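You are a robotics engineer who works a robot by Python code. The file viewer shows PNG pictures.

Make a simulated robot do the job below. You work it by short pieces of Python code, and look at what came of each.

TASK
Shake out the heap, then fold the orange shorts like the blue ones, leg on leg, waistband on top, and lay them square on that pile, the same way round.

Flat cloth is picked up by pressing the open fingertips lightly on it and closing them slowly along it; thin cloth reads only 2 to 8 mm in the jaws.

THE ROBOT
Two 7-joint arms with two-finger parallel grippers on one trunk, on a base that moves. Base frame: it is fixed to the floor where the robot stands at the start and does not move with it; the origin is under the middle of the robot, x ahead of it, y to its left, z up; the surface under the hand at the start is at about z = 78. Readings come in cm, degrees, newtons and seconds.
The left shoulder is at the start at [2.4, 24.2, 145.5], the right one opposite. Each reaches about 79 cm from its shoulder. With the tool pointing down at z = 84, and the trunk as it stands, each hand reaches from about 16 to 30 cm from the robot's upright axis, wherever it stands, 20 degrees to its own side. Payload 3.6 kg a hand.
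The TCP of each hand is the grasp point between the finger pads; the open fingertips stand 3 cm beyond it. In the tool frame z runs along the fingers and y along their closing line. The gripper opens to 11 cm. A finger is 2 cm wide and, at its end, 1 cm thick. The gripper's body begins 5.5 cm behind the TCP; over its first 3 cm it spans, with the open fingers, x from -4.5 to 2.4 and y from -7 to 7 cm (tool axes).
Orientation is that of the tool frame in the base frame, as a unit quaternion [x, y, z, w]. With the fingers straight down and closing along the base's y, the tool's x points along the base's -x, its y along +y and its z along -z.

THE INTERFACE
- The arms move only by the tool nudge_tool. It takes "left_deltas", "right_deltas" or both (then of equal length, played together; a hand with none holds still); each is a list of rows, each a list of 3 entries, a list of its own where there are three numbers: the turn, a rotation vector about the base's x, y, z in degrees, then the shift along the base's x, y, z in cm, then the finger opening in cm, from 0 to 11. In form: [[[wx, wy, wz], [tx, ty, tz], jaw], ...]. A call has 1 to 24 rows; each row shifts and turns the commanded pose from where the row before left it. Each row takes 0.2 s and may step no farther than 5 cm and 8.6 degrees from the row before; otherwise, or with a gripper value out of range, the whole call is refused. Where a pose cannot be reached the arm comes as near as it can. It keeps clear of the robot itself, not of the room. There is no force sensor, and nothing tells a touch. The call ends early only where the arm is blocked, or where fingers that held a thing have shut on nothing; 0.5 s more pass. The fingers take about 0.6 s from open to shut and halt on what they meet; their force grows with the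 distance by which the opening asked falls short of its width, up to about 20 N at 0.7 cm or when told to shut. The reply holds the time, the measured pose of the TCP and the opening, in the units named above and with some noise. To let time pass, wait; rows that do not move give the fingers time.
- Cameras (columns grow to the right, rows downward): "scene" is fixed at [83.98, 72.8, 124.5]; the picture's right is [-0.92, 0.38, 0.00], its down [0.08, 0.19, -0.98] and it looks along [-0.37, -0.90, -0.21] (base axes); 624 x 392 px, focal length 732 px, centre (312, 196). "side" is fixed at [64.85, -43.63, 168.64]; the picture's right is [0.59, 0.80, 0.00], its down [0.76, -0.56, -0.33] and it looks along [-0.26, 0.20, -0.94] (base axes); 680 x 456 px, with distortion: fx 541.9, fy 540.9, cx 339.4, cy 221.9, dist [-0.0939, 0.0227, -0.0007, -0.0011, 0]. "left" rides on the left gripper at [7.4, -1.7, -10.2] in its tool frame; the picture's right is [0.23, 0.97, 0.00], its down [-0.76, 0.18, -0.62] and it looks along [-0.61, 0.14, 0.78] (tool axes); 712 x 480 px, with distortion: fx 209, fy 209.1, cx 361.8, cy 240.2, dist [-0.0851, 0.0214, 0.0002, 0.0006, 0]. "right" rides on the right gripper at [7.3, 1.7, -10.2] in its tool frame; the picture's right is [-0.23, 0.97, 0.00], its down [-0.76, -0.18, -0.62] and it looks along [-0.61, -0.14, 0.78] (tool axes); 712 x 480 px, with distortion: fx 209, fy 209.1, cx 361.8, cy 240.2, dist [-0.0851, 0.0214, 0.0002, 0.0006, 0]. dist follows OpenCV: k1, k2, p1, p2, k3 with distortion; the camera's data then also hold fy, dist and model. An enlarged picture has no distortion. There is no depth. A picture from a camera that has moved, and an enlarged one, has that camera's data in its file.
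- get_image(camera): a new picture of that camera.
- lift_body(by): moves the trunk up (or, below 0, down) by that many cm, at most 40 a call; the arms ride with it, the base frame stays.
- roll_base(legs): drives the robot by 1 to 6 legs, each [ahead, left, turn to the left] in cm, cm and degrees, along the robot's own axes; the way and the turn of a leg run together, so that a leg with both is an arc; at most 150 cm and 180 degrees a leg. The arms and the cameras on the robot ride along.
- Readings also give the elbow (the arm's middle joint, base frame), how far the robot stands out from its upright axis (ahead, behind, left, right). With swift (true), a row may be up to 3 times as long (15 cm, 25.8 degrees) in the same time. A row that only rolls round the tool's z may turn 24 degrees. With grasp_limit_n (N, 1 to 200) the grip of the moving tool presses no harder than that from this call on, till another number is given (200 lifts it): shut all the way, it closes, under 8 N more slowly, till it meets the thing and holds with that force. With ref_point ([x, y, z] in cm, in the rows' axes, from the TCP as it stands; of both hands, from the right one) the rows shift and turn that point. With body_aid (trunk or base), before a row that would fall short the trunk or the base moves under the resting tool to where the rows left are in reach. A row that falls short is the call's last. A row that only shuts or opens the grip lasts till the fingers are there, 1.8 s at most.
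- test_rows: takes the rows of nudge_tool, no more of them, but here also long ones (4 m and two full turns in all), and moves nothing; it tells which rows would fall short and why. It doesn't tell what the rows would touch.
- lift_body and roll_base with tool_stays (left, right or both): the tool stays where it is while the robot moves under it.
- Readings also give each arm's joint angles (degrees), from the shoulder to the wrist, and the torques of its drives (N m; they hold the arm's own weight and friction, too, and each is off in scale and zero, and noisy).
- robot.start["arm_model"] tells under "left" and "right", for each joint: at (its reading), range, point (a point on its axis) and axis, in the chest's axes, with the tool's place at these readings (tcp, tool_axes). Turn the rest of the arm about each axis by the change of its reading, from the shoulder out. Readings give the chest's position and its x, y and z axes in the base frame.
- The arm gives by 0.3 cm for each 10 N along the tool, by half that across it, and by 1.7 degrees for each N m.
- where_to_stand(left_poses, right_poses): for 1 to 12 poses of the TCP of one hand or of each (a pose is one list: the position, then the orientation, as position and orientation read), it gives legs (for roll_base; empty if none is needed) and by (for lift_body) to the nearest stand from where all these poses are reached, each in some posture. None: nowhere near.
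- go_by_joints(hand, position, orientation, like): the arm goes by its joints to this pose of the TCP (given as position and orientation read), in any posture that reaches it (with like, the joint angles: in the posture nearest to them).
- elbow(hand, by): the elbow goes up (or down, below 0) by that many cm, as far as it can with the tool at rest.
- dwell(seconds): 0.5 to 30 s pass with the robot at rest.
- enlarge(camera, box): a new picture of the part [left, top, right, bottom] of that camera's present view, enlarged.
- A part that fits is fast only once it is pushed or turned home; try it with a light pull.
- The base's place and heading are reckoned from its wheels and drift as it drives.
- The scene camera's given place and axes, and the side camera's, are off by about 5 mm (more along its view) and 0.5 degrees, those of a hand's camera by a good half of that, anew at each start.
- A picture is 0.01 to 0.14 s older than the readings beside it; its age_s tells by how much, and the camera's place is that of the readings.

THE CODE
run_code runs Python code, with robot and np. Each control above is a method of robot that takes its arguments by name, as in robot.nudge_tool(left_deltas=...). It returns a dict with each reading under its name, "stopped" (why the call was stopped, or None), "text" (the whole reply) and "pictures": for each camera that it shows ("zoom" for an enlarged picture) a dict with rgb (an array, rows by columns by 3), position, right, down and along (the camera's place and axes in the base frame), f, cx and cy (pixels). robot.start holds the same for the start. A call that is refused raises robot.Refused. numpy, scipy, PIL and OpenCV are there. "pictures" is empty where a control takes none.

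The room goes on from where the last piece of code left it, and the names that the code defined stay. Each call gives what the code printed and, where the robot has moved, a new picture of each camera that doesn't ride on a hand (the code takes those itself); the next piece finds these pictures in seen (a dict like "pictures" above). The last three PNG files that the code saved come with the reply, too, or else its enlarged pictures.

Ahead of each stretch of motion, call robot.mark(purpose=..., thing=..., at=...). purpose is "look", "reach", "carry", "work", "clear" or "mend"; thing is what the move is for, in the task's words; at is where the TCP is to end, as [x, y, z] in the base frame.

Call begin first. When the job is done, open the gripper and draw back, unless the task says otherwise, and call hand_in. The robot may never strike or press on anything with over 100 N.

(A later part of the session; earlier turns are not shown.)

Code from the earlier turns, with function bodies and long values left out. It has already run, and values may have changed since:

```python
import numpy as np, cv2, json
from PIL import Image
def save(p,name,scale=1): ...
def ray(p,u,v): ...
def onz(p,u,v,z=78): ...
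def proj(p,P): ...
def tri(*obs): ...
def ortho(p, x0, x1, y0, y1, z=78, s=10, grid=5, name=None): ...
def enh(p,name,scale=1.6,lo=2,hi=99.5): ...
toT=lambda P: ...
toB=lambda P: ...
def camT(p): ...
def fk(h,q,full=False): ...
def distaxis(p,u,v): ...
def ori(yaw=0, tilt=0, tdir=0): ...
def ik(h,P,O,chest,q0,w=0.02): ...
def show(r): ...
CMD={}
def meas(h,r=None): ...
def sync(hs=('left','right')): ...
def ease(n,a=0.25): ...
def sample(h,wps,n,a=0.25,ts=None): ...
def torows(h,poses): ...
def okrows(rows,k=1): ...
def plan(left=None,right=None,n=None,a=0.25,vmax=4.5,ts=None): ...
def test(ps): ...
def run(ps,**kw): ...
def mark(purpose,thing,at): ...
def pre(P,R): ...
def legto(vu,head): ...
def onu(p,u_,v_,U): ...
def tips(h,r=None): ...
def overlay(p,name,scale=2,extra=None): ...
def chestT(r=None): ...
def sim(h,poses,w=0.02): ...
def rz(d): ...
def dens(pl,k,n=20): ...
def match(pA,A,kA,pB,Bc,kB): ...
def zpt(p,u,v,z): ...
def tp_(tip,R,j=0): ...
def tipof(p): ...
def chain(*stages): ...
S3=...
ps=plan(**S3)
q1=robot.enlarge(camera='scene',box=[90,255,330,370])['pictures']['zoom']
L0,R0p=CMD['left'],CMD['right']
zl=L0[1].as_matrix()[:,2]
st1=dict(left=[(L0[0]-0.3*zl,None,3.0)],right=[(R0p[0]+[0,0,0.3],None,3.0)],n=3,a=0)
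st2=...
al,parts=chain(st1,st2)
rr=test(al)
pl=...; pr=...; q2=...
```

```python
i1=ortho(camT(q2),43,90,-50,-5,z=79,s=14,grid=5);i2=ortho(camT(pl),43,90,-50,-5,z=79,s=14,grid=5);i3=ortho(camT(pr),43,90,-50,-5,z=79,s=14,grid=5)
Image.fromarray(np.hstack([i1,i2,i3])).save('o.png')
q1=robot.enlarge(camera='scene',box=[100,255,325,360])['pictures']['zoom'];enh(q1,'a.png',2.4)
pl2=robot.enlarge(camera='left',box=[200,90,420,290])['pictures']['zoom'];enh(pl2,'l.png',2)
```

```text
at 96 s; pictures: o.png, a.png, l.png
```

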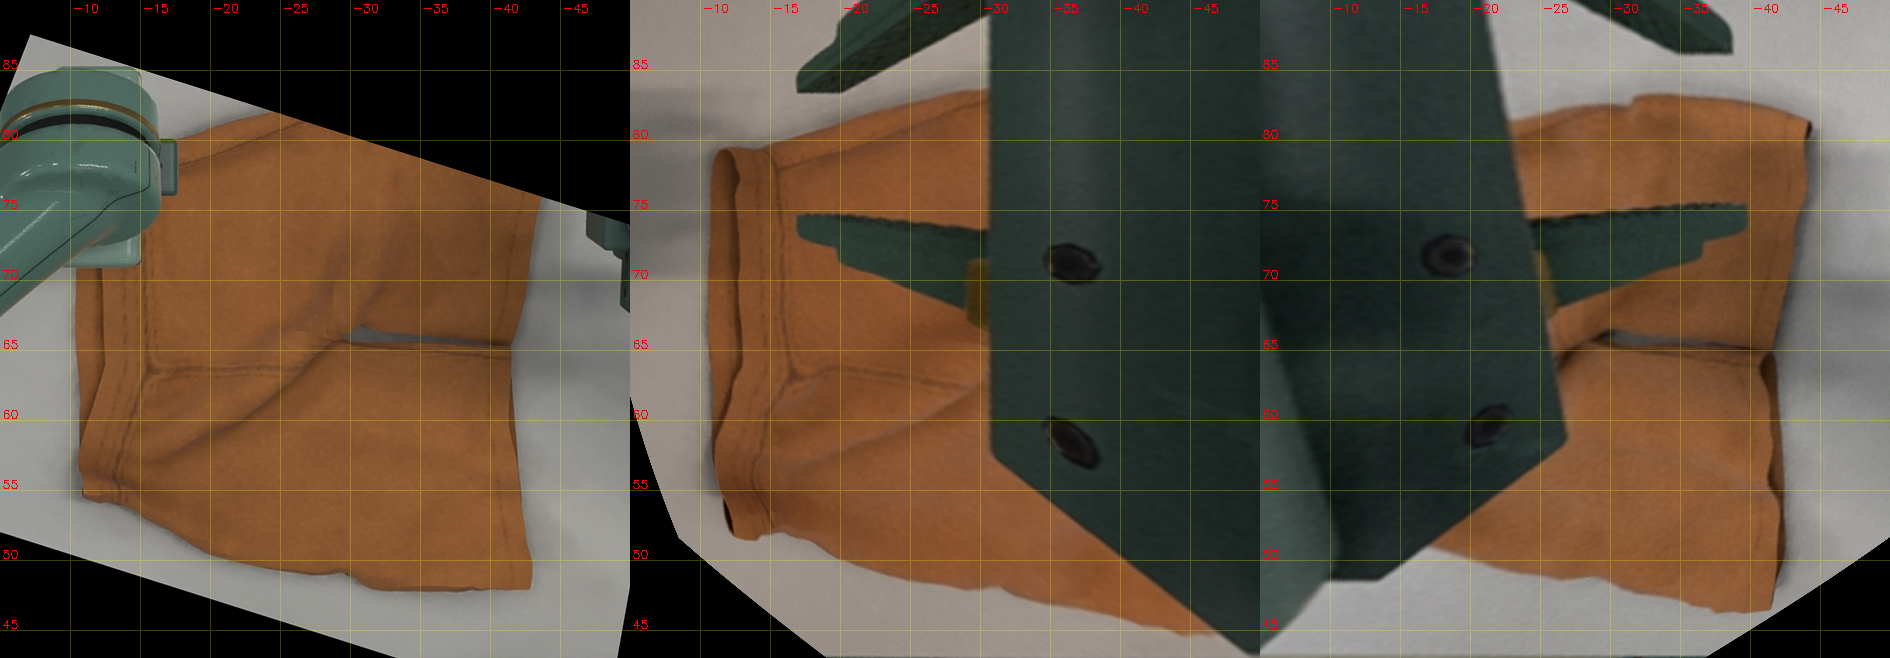

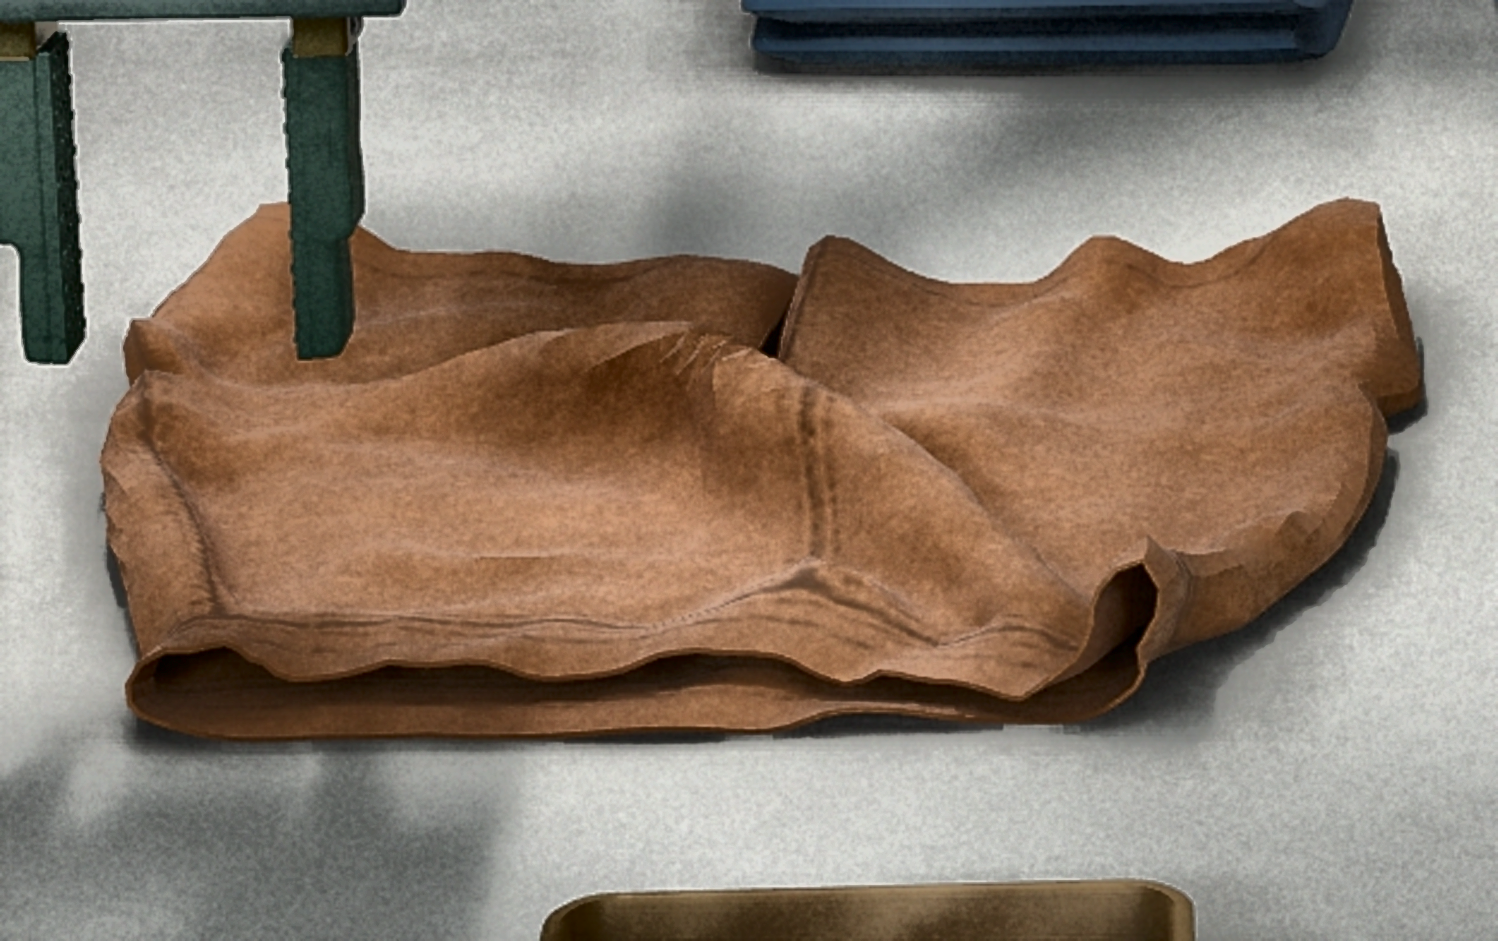

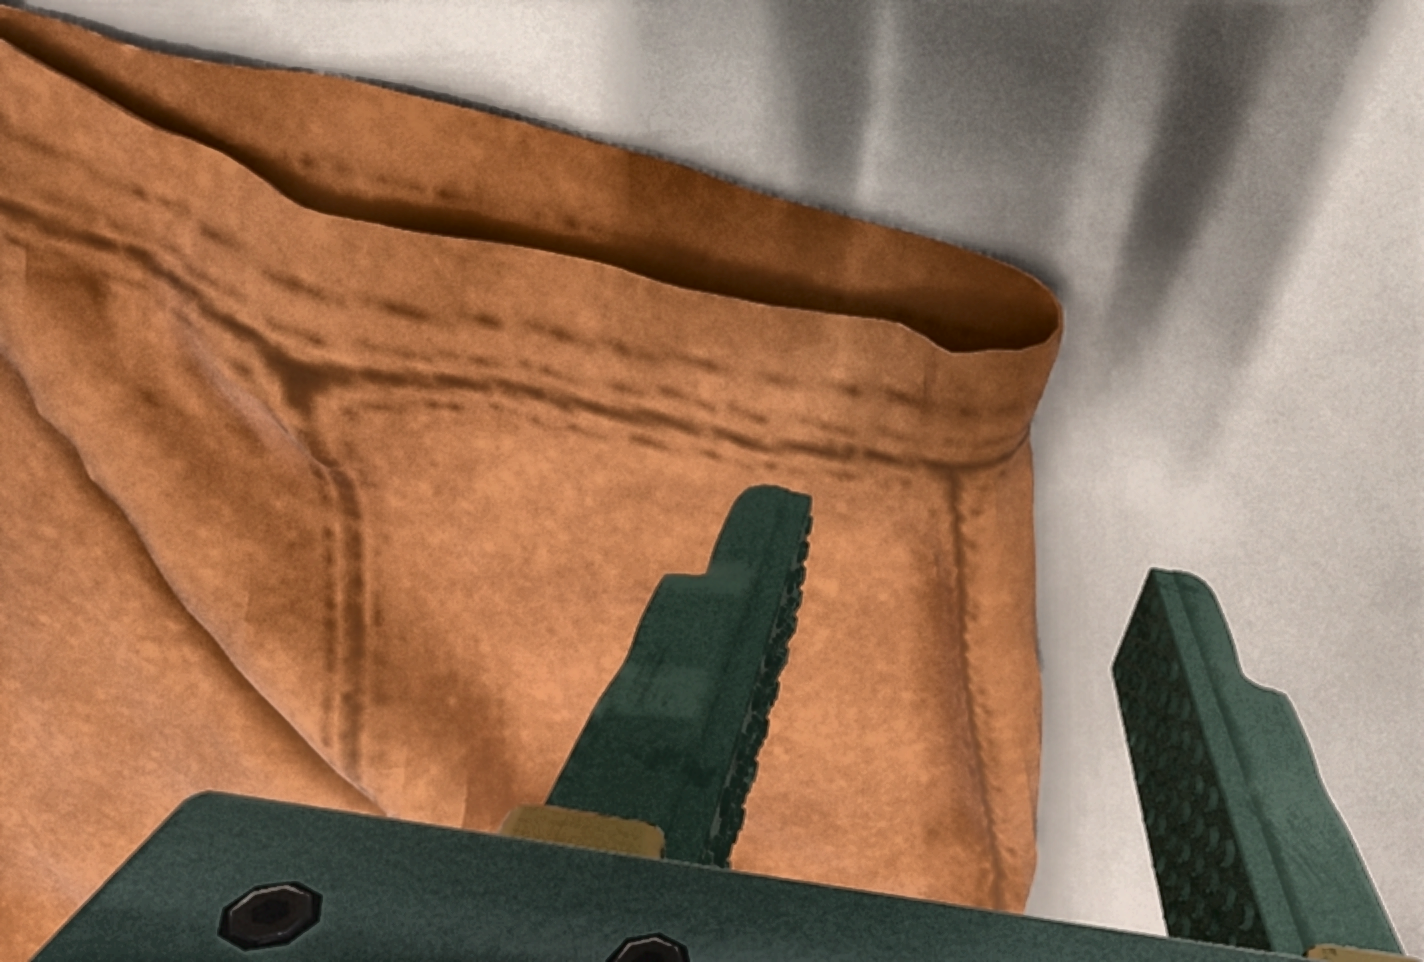

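```python
pr2=robot.enlarge(camera='right',box=[320,135,440,265])['pictures']['zoom'];enh(pr2,'r.png',2)
k=2.4
print('far hem',[ (toT(x[0]),x[1]) for x in [tri((q1,268/k,205/k),(pr,521/1.5,246/1.5))]])
print('near hem',[ (toT(x[0]),x[1]) for x in [tri((q1,1375/k,205/k),(pr,1050/1.5,206/1.5),(q2,177/2,181/2))]])
print('near waist',[ (toT(x[0]),x[1]) for x in [tri((q1,1145/k,565/k),(pl,107/1.5,127/1.5),(q2,982/2,98/2))]])
print('far waist',[ (toT(x[0]),x[1]) for x in [tri((q1,128/k,690/k),(pl2,1062/2,315/2))]])
print('junction',[ (toT(x[0]),x[1]) for x in [tri((q1,815/k,570/k),(pl2,300/2,380/2),(q2,935/2,347/2))]])
print('inseam hem',[ (toT(x[0]),x[1]) for x in [tri((q1,825/k,238/k),(pr,733/1.5,258/1.5),(q2,302/2,585/2))]])
```

```text
far hem [(array([ 80.94, -44.6 ,  80.26]), [0.32, 0.32])]
near hem [(array([ 48.4 , -42.18,  80.65]), [0.17, 0.23, 0.22])]
near waist [(array([ 55.34, -11.2 ,  81.8 ]), [0.15, 0.22, 0.17])]
far waist [(array([ 79.28, -11.6 ,  79.02]), [0.2, 0.2])]
junction [(array([ 63.65, -16.  ,  79.88]), [0.25, 0.36, 0.32])]
inseam hem [(array([ 64.7 , -41.15,  80.09]), [0.14, 0.17, 0.31])]
at 96 s; pictures: r.png
```

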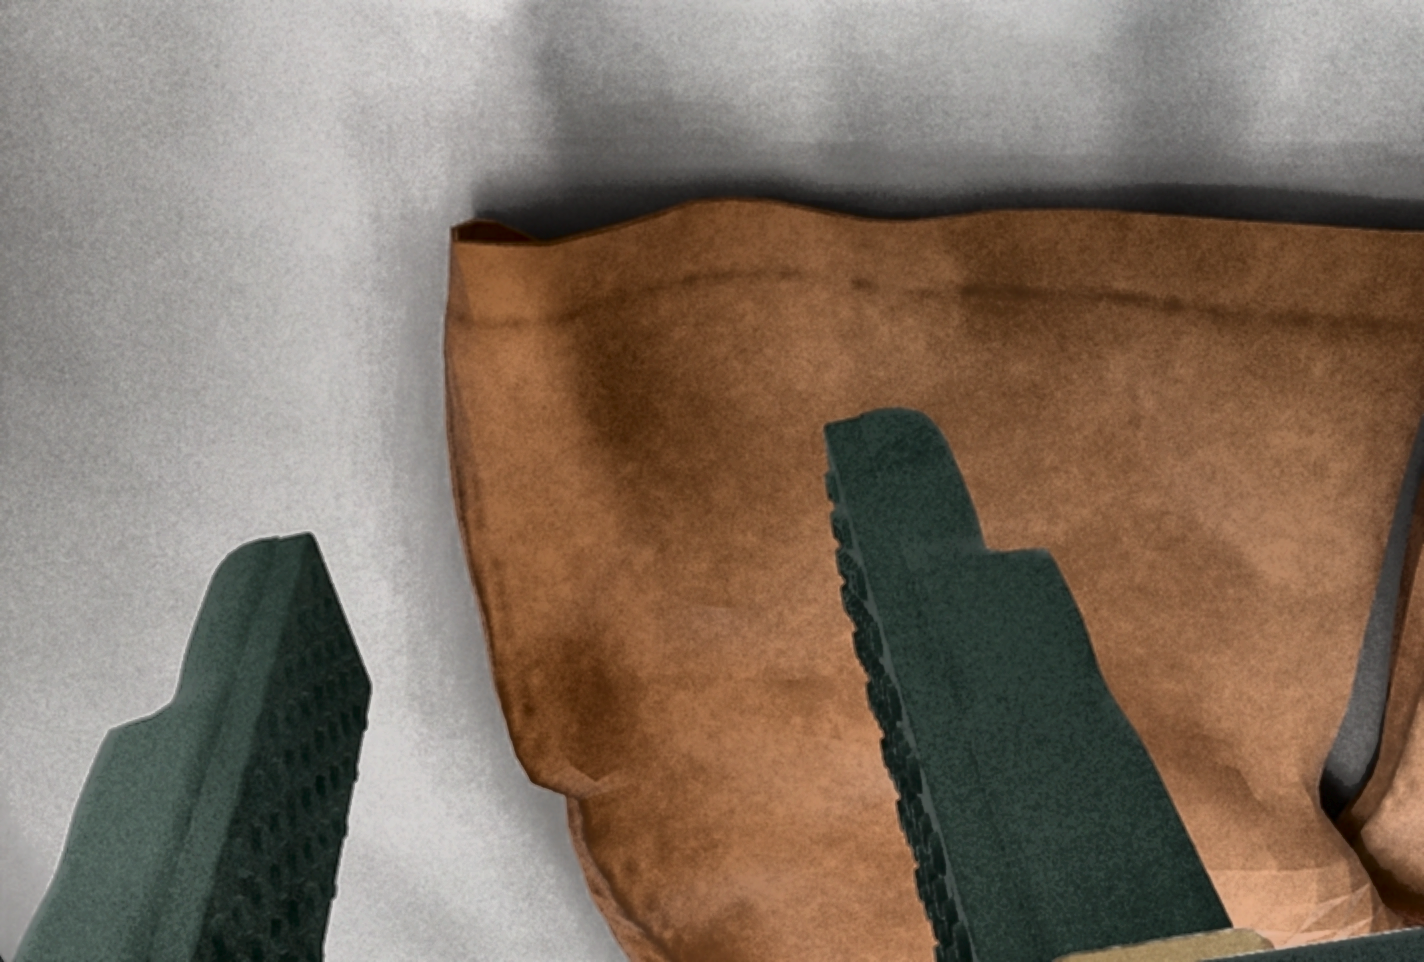

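```python
GL=np.array([79.2,-14.2,80.95]);GR=np.array([82.1,-41.8,80.95])
ps=plan(left=[(GL+[0,0,4],ori(-92),4.3),(GL,None,4.3)],right=[(GR+[0,0,4.5],ori(96),4.6),(GR,None,4.6)],n=10,a=0.3,ts=[0.68,1]);rr=test(ps)
if 'every row' in rr['text']:
    mark('reach','orange shorts, far leg at waistband and hem',GR)
    r=run(ps);print(r['left_joint torques'],r['right_joint torques'])
    pl=robot.enlarge(camera='left',box=[270,110,450,290])['pictures']['zoom'];save(pl,'l.png',1.3)
    pr=robot.enlarge(camera='right',box=[270,110,450,290])['pictures']['zoom'];save(pr,'r.png',1.3)
```

```text
10 rows: every row is in reach
NOTE ["left joints allow a turn about the tool's z of: [150.0, -190.0]", "right joints allow a turn about the tool's z of: [200.0, -140.0]"]
t 98.1 stopped None
left T [ 79.21 -14.13  81.62] z [-0.01  0.   -1.  ] y [ 1.   -0.04 -0.01] w 4.5 elbow [ 56.04   2.48 103.69] q [70.0, 18.4, -69.0, 62.7, 94.2, -105.5, -18.4]
right T [ 81.96 -41.87  81.12] z [ 0.  0. -1.] y [-0.99 -0.11 -0.  ] w 4.65 elbow [ 56.42 -54.88 103.69] q [70.3, 7.9, -61.2, 46.1, 86.0, -104.0, -31.8]
base [ 20.73 -28.9 ] -19.2 chest [ 26.45 -28.67 117.79] out [67.0, 31.0, 39.0, 34.0]
left meas-cmd [0.01 0.07 0.67] 0.5
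right meas-cmd [-0.14 -0.07  0.17] 0.2
[8.81, -0.76, 1.41, 1.26, 0.06, 0.52, 0.14] [15.72, -1.13, 3.61, 3.28, 0.07, -0.08, -0.02]
at 98 s; pictures: scene, side, l.png, r.png
```

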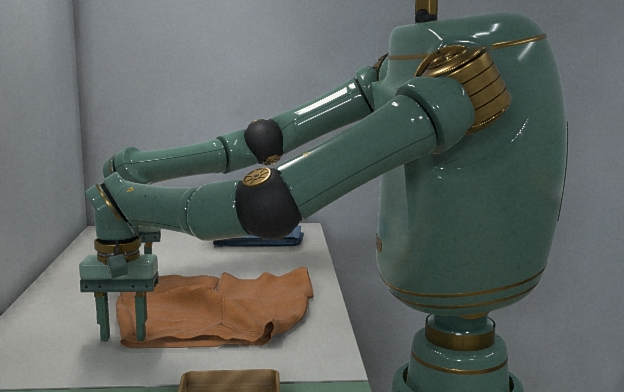

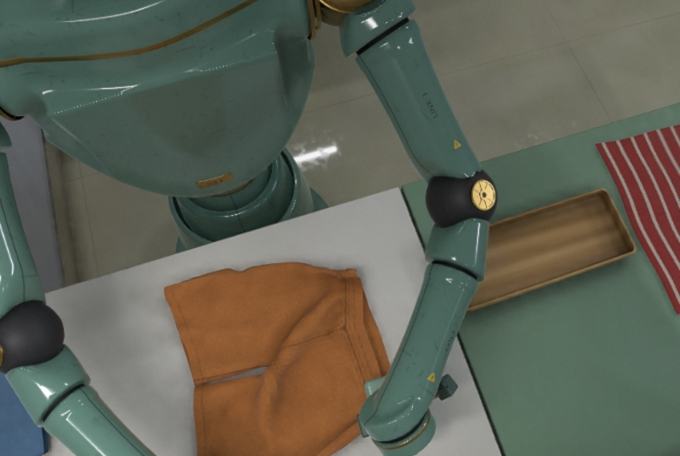

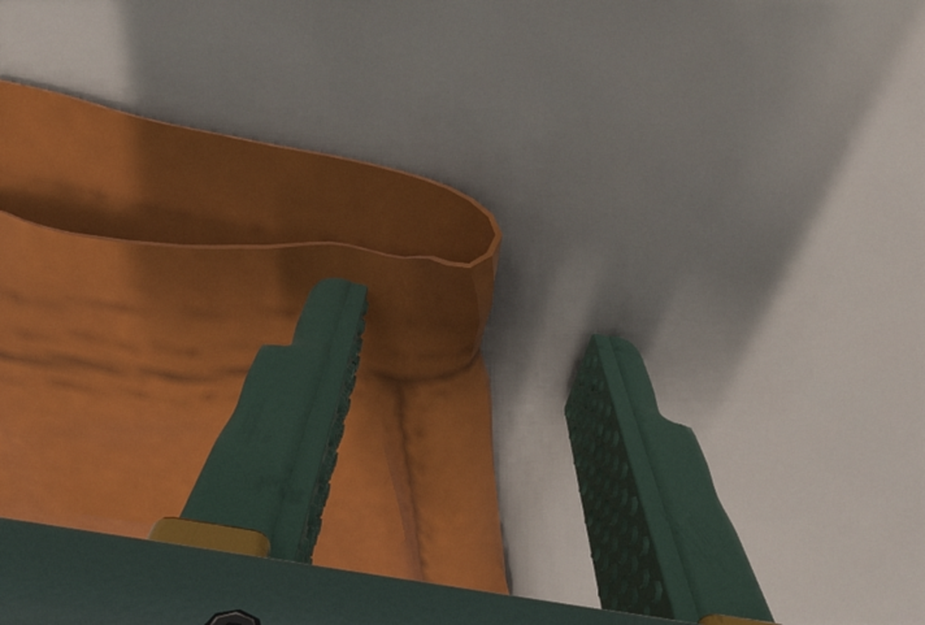

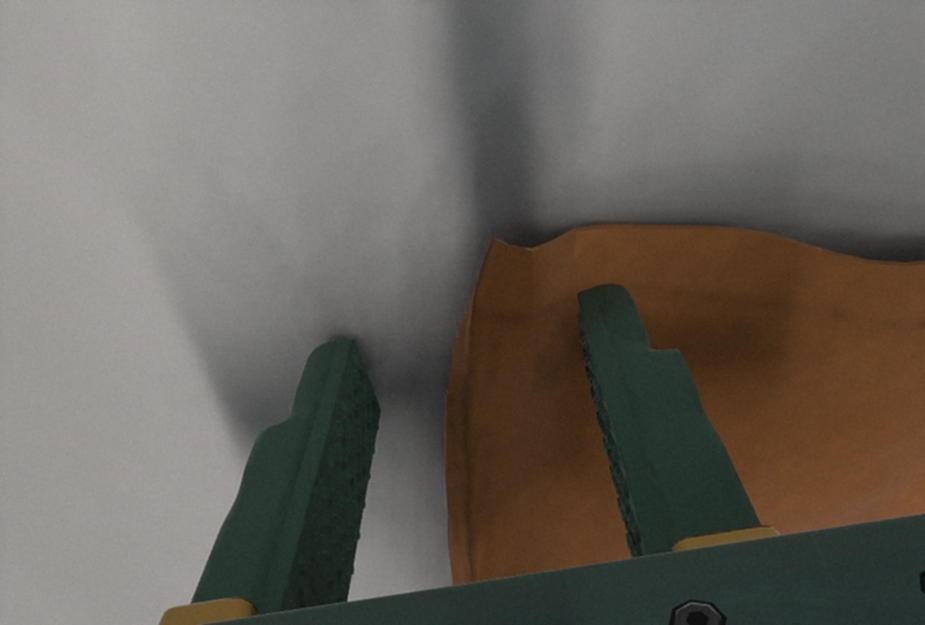

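```python
GL2=GL+[0.1,0,0.5];GR2=GR+[0.1,0,-0.05]
ps={'left':[(GL2,CMD['left'][1],j) for j in (3.7,3.0,2.3,1.6,0.8,0)],'right':[(GR2+[0.02*i,0,0],CMD['right'][1],j) for i,j in enumerate((3.9,3.1,2.3,1.6,0.8,0))]}
ps['left']=[(p[0]+[0.02*i,0,0],p[1],p[2]) for i,p in enumerate(ps['left'])]
r=run(ps)
pl=robot.enlarge(camera='left',box=[270,110,450,290])['pictures']['zoom'];save(pl,'l.png',1.3)
pr=robot.enlarge(camera='right',box=[270,110,450,290])['pictures']['zoom'];save(pr,'r.png',1.3)
q1=robot.enlarge(camera='scene',box=[90,255,325,360])['pictures']['zoom'];enh(q1,'a.png',2.2)
```

```text
NOTE ["left joints allow a turn about the tool's z of: [150.0, -190.0]", "right joints allow a turn about the tool's z of: [200.0, -140.0]"]
t 105.0 stopped None
left T [ 79.32 -14.27  81.68] z [-0.01  0.   -1.  ] y [ 1.   -0.04 -0.01] w 0.78 elbow [ 56.05   2.38 103.7 ] q [70.2, 18.2, -69.0, 62.6, 94.4, -105.7, -17.9]
right T [ 82.18 -41.85  81.07] z [ 0.01 -0.   -1.  ] y [-0.99 -0.1  -0.  ] w 0.28 elbow [ 56.45 -54.67 103.78] q [70.5, 7.6, -61.3, 45.5, 85.6, -103.7, -32.0]
base [ 20.74 -28.91] -19.2 chest [ 26.55 -28.69 117.75] out [67.0, 31.0, 39.0, 33.0]
left meas-cmd [-0.08 -0.07  0.23] 0.5
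right meas-cmd [-0.12 -0.05  0.17] 0.4
at 105 s; pictures: scene, side, l.png, r.png, a.png
```

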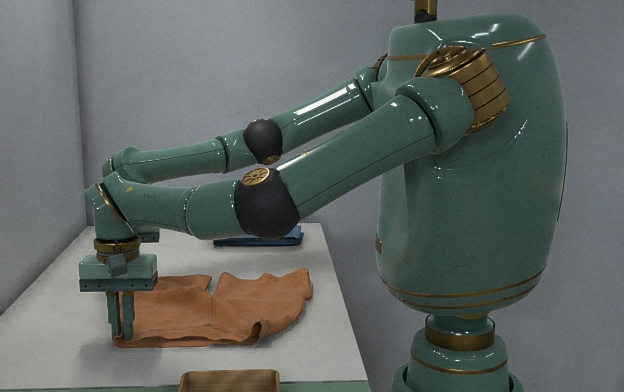

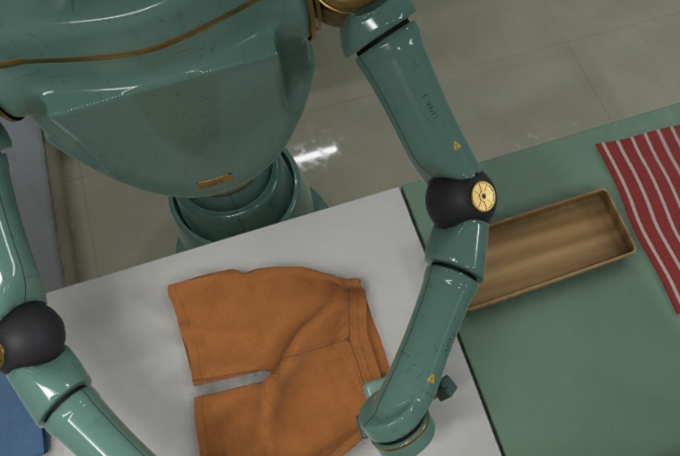

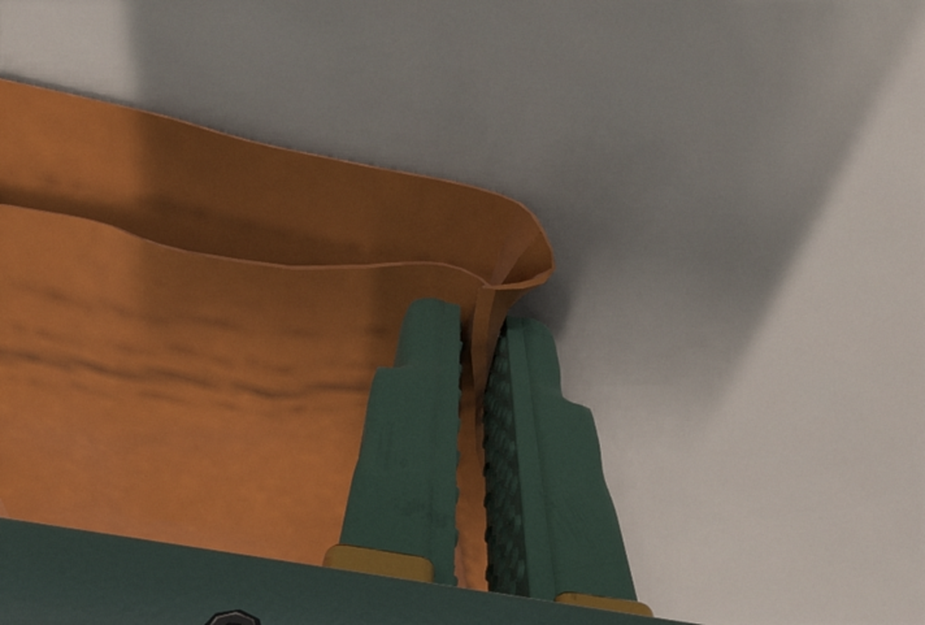

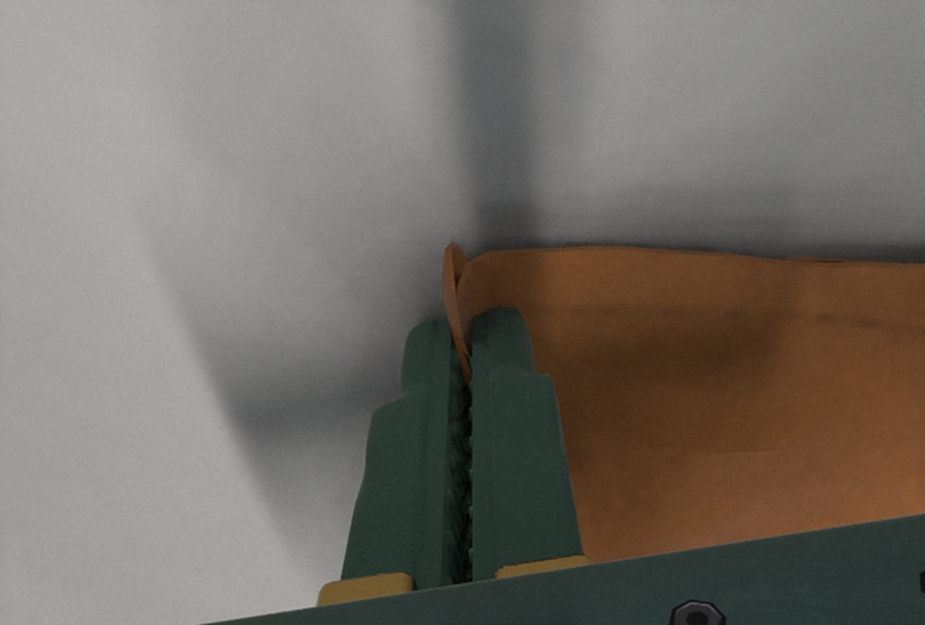

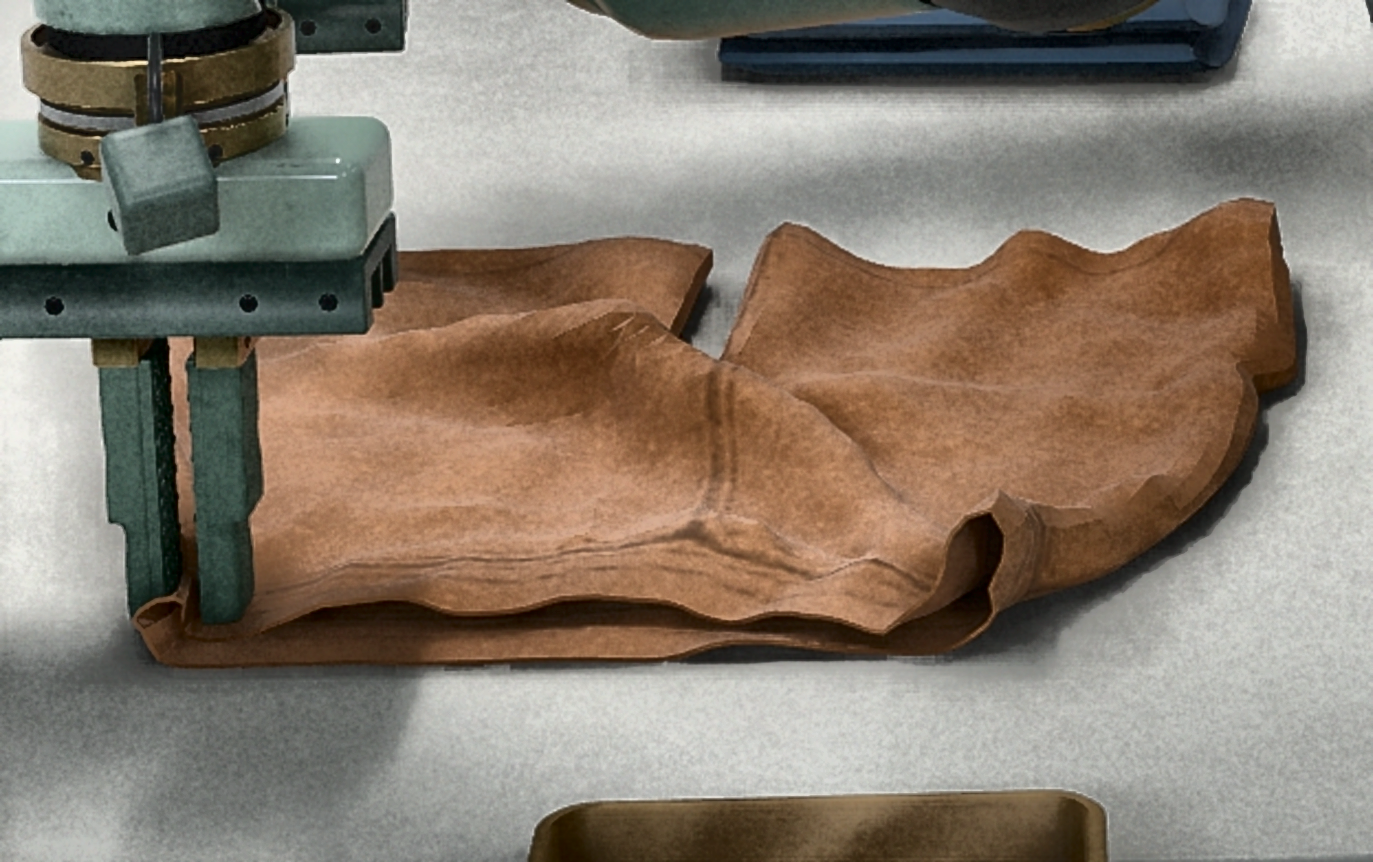

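```python
Lw=[tp_([77.5,-14.2,83.2],ori(-92,3,0)),tp_([73,-14.0,87.6],ori(-92,5,0)),tp_([67.9,-13.9,89.8],ori(-93,8,0)),tp_([63,-13.7,86.6],ori(-93,14,0)),tp_([59.5,-13.6,82.6],ori(-93,18,0)),tp_([56.6,-13.5,81.0],ori(-93,20,0))]
Rw=[tp_([80,-41.6,84.5],ori(95,2,0)),tp_([74,-41.2,91.0],ori(92,2,0)),tp_([66.6,-40.8,94.2],ori(88,3,0)),tp_([60,-40.5,89.8],ori(85,5,20)),tp_([54.8,-40.2,84.2],ori(82,8,40)),tp_([50.8,-40.0,80.8],ori(80,10,50))]
ps=plan(left=Lw,right=Rw,n=24,a=0.15,ts=[0.14,0.33,0.51,0.69,0.86,1]);rr=test(ps)
print([round(float(np.linalg.norm(tipof(a)-tipof(b))),1) for a,b in zip(ps['left'],ps['right'])])
for h in ps:
    for (q,e,el),p in list(zip(sim(h,ps[h]),ps[h]))[3::4]: print(h,tipof(p).round(0),q.round(0),round(e,2),el.round(0))
```

```text
24 rows: every row is in reach
[27.7, 27.7, 27.6, 27.6, 27.5, 27.5, 27.5, 27.4, 27.4, 27.4, 27.3, 27.3, 27.3, 27.2, 27.2, 27.2, 27.1, 27.1, 27.1, 27.1, 27.1, 27.1, 27.1, 27.1]
left [ 78. -14.  83.] [  72.   24.  -70.   76.   98. -110.   -9.] 0.0 [ 56.   5. 105.]
left [ 74. -14.  87.] [  75.   32.  -72.   95.  104. -115.    5.] 0.0 [ 55.   9. 107.]
left [ 68. -14.  90.] [  77.   38.  -74.  113.  107. -118.   17.] 0.0 [ 53.  12. 108.]
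left [ 63. -14.  87.] [  69.   43.  -77.  128.   93. -116.   26.] 0.0 [ 51.  14. 106.]
left [ 59. -14.  82.] [  60.   44.  -82.  134.   76. -114.   30.] 0.0 [ 48.  15. 103.]
left [ 57. -14.  81.] [  57.   45.  -85.  137.   69. -115.   34.] 0.0 [ 47.  15. 101.]
right [ 80. -42.  84.] [  72.   14.  -61.   64.   94. -115.  -17.] 0.0 [ 56. -58. 105.]
right [ 75. -41.  90.] [  77.   24.  -67.   87.  112. -126.    8.] 0.0 [ 56. -63. 107.]
right [ 67. -41.  94.] [  83.   32.  -73.  109.  122. -127.   30.] 0.0 [ 55. -67. 111.]
right [ 60. -40.  90.] [  75.   36.  -76.  126.  111. -122.   41.] 0.0 [ 53. -69. 107.]
right [ 54. -40.  84.] [  61.   40.  -79.  135.   92. -115.   45.] 0.0 [ 49. -71. 102.]
right [ 51. -40.  81.] [  53.   42.  -81.  138.   81. -112.   45.] 0.0 [ 46. -72. 100.]
at 105 s; pictures: scene, side
```

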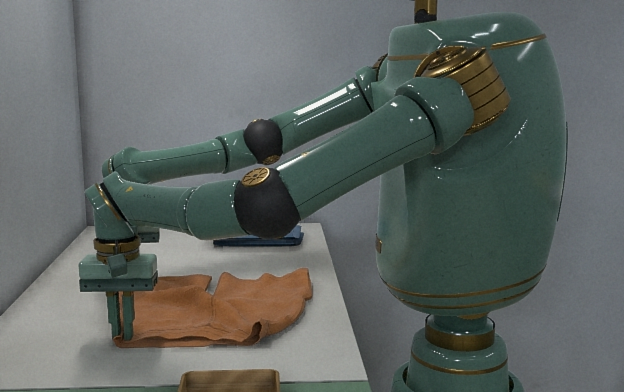

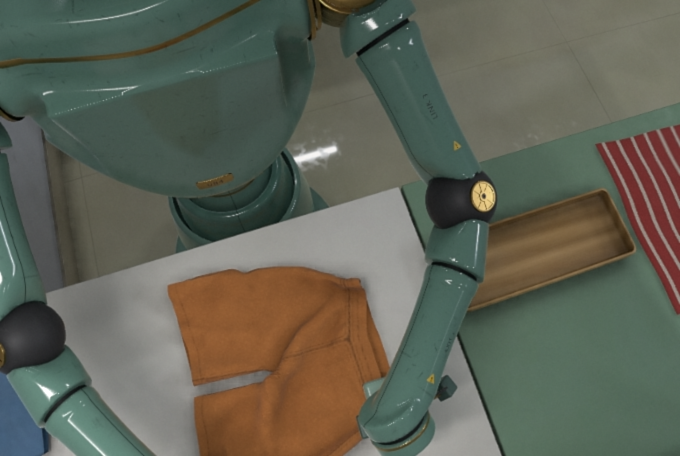

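```python
mark('work','fold the orange shorts leg on leg',Rw[-1][0])
ps1=plan(left=Lw[:3],right=Rw[:3],n=12,a=0.2,ts=[0.28,0.65,1])
r=run(ps1)
q1=robot.enlarge(camera='scene',box=[110,190,330,360])['pictures']['zoom'];enh(q1,'a.png',2.4)
pr=robot.get_image(camera='right')['pictures']['right'];save(pr,'r.png',1.5)
pl=robot.get_image(camera='left')['pictures']['left'];save(pl,'l.png',1.5)
```

```text
NOTE ["left joints allow a turn about the tool's z of: [210.0, -160.0]", "right joints allow a turn about the tool's z of: [180.0, -220.0]"]
t 107.9 stopped None
left T [ 67.48 -13.91  92.72] z [ 0.13  0.   -0.99] y [ 0.99 -0.05  0.13] w 0.43 elbow [ 53.49  12.37 107.92] q [75.9, 38.2, -73.1, 113.6, 107.4, -119.2, 18.4]
right T [ 66.37 -40.9   97.19] z [ 0.05 -0.   -1.  ] y [-1.    0.03 -0.05] w 0.25 elbow [ 55.14 -67.16 109.9 ] q [81.3, 31.8, -71.1, 110.9, 122.9, -129.7, 32.8]
base [ 20.74 -28.91] -19.2 chest [ 26.68 -28.67 117.72] out [51.0, 31.0, 48.0, 45.0]
left meas-cmd [ 0.   -0.01 -0.05] 0.5
right meas-cmd [-0.08 -0.1  -0.01] 0.2
at 109 s; pictures: scene, side, a.png, r.png, l.png
```

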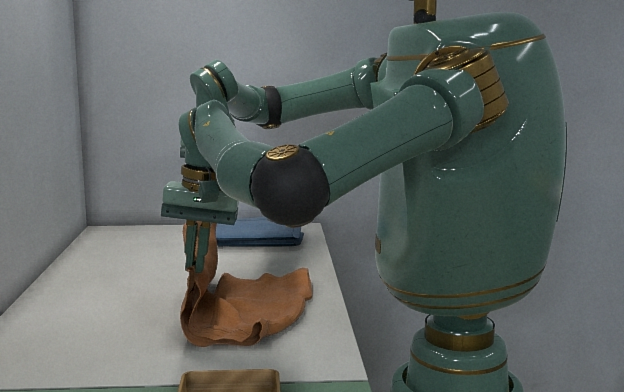

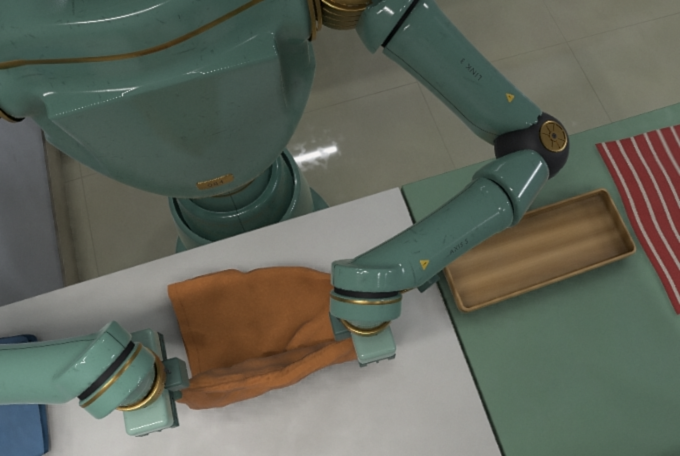

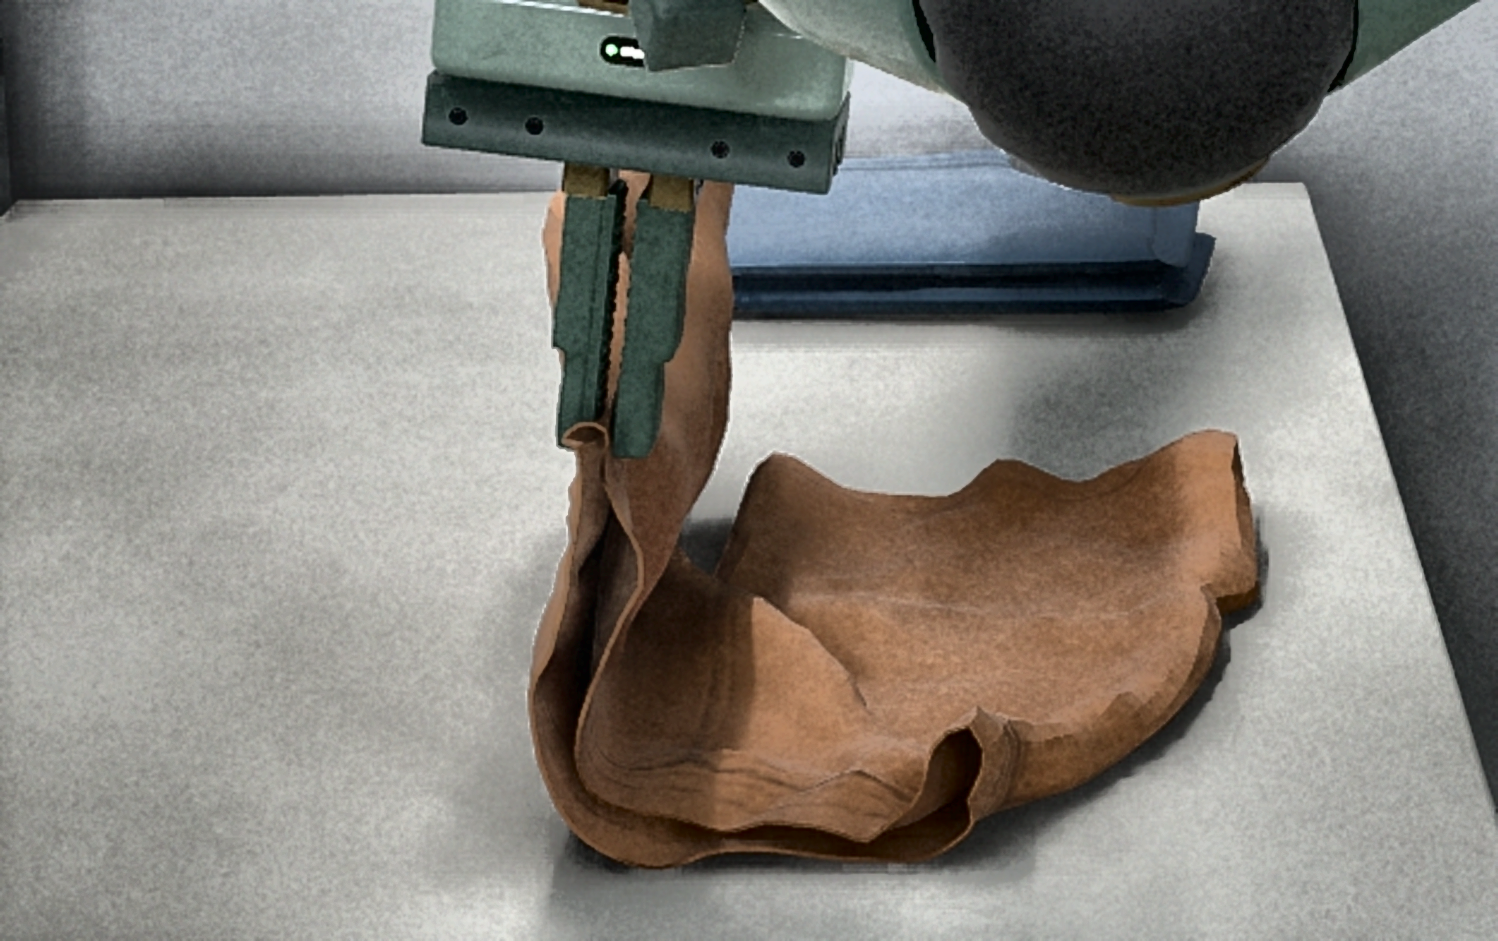

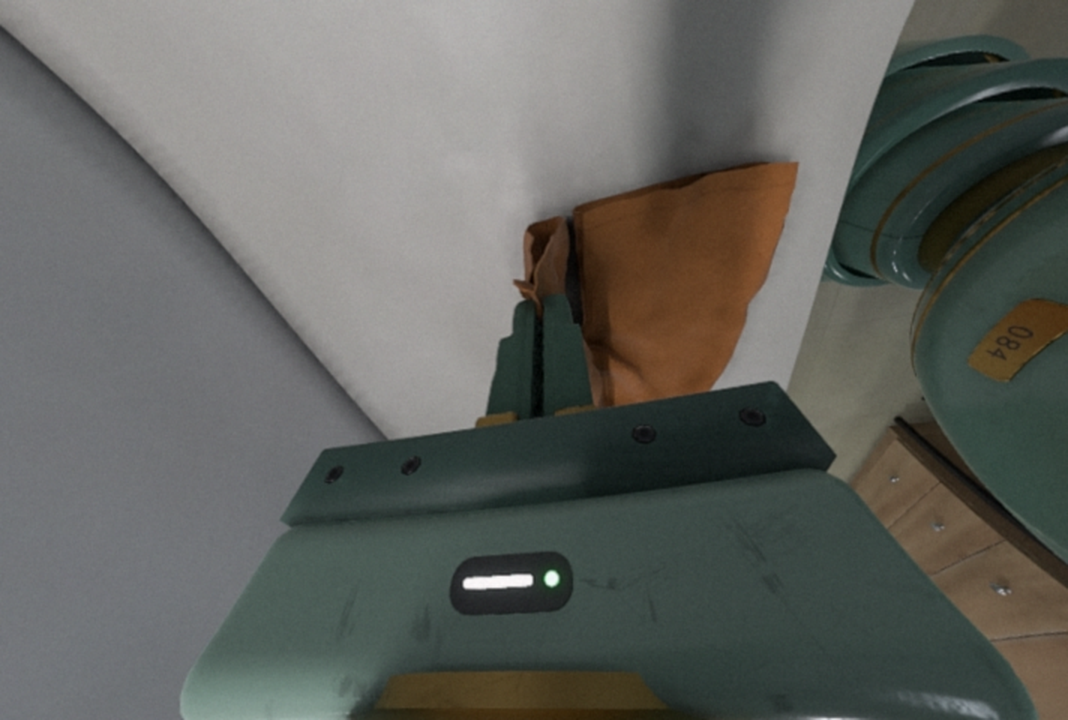

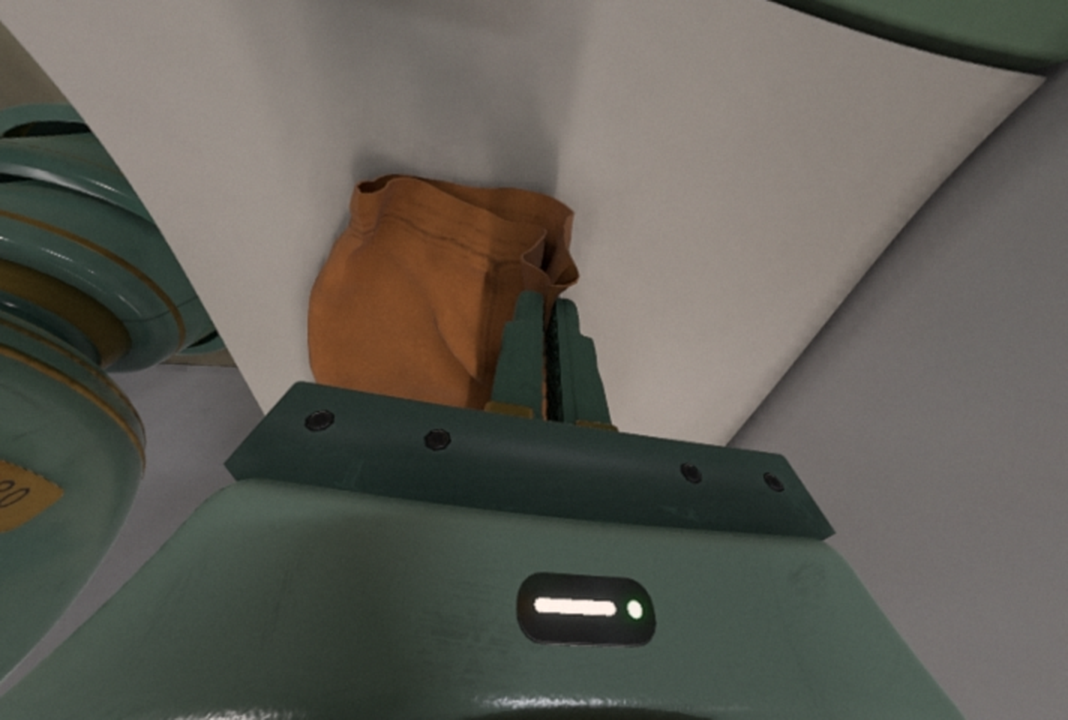

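```python
Lw2=[tp_([62.8,-13.7,87.3],ori(-93,14,0)),tp_([59.0,-13.6,83.0],ori(-93,18,0)),tp_([55.8,-13.5,81.0],ori(-93,20,0))]
Rw2=[tp_([59.6,-40.5,90.5],ori(85,5,20)),tp_([54.4,-40.2,84.8],ori(82,8,40)),tp_([50.6,-40.0,81.0],ori(80,10,50))]
ps=plan(left=Lw2,right=Rw2,n=12,a=0.2,ts=[0.35,0.72,1]);rr=test(ps)
if 'every row' in rr['text']:
    r=run(ps)
    q1=robot.enlarge(camera='scene',box=[160,245,340,360])['pictures']['zoom'];enh(q1,'a.png',2.2)
    pr=robot.get_image(camera='right')['pictures']['right'];save(pr,'r.png',1.5)
    pl=robot.get_image(camera='left')['pictures']['left'];save(pl,'l.png',1.5)
```

```text
12 rows: every row is in reach
NOTE ["left joints allow a turn about the tool's z of: [230.0, -200.0]", "right joints allow a turn about the tool's z of: [130.0, -220.0]"]
t 111.8 stopped None
left T [ 54.76 -13.47  83.73] z [ 0.34  0.   -0.94] y [ 0.94 -0.05  0.34] w 0.43 elbow [ 46.65  15.33 101.21] q [55.6, 45.1, -85.6, 138.7, 68.9, -116.7, 35.7]
right T [ 50.19 -40.56  83.98] z [ 0.11  0.13 -0.98] y [-0.98  0.18 -0.09] w 0.25 elbow [ 45.14 -71.63  98.89] q [50.0, 41.6, -77.9, 139.1, 81.2, -114.7, 46.0]
base [ 20.74 -28.91] -19.2 chest [ 26.59 -28.68 117.81] out [37.0, 31.0, 51.0, 49.0]
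left meas-cmd [-0.02  0.03 -0.09] 0.2
right meas-cmd [-0.07 -0.16  0.03] 0.2
at 112 s; pictures: scene, side, a.png, r.png, l.png
```

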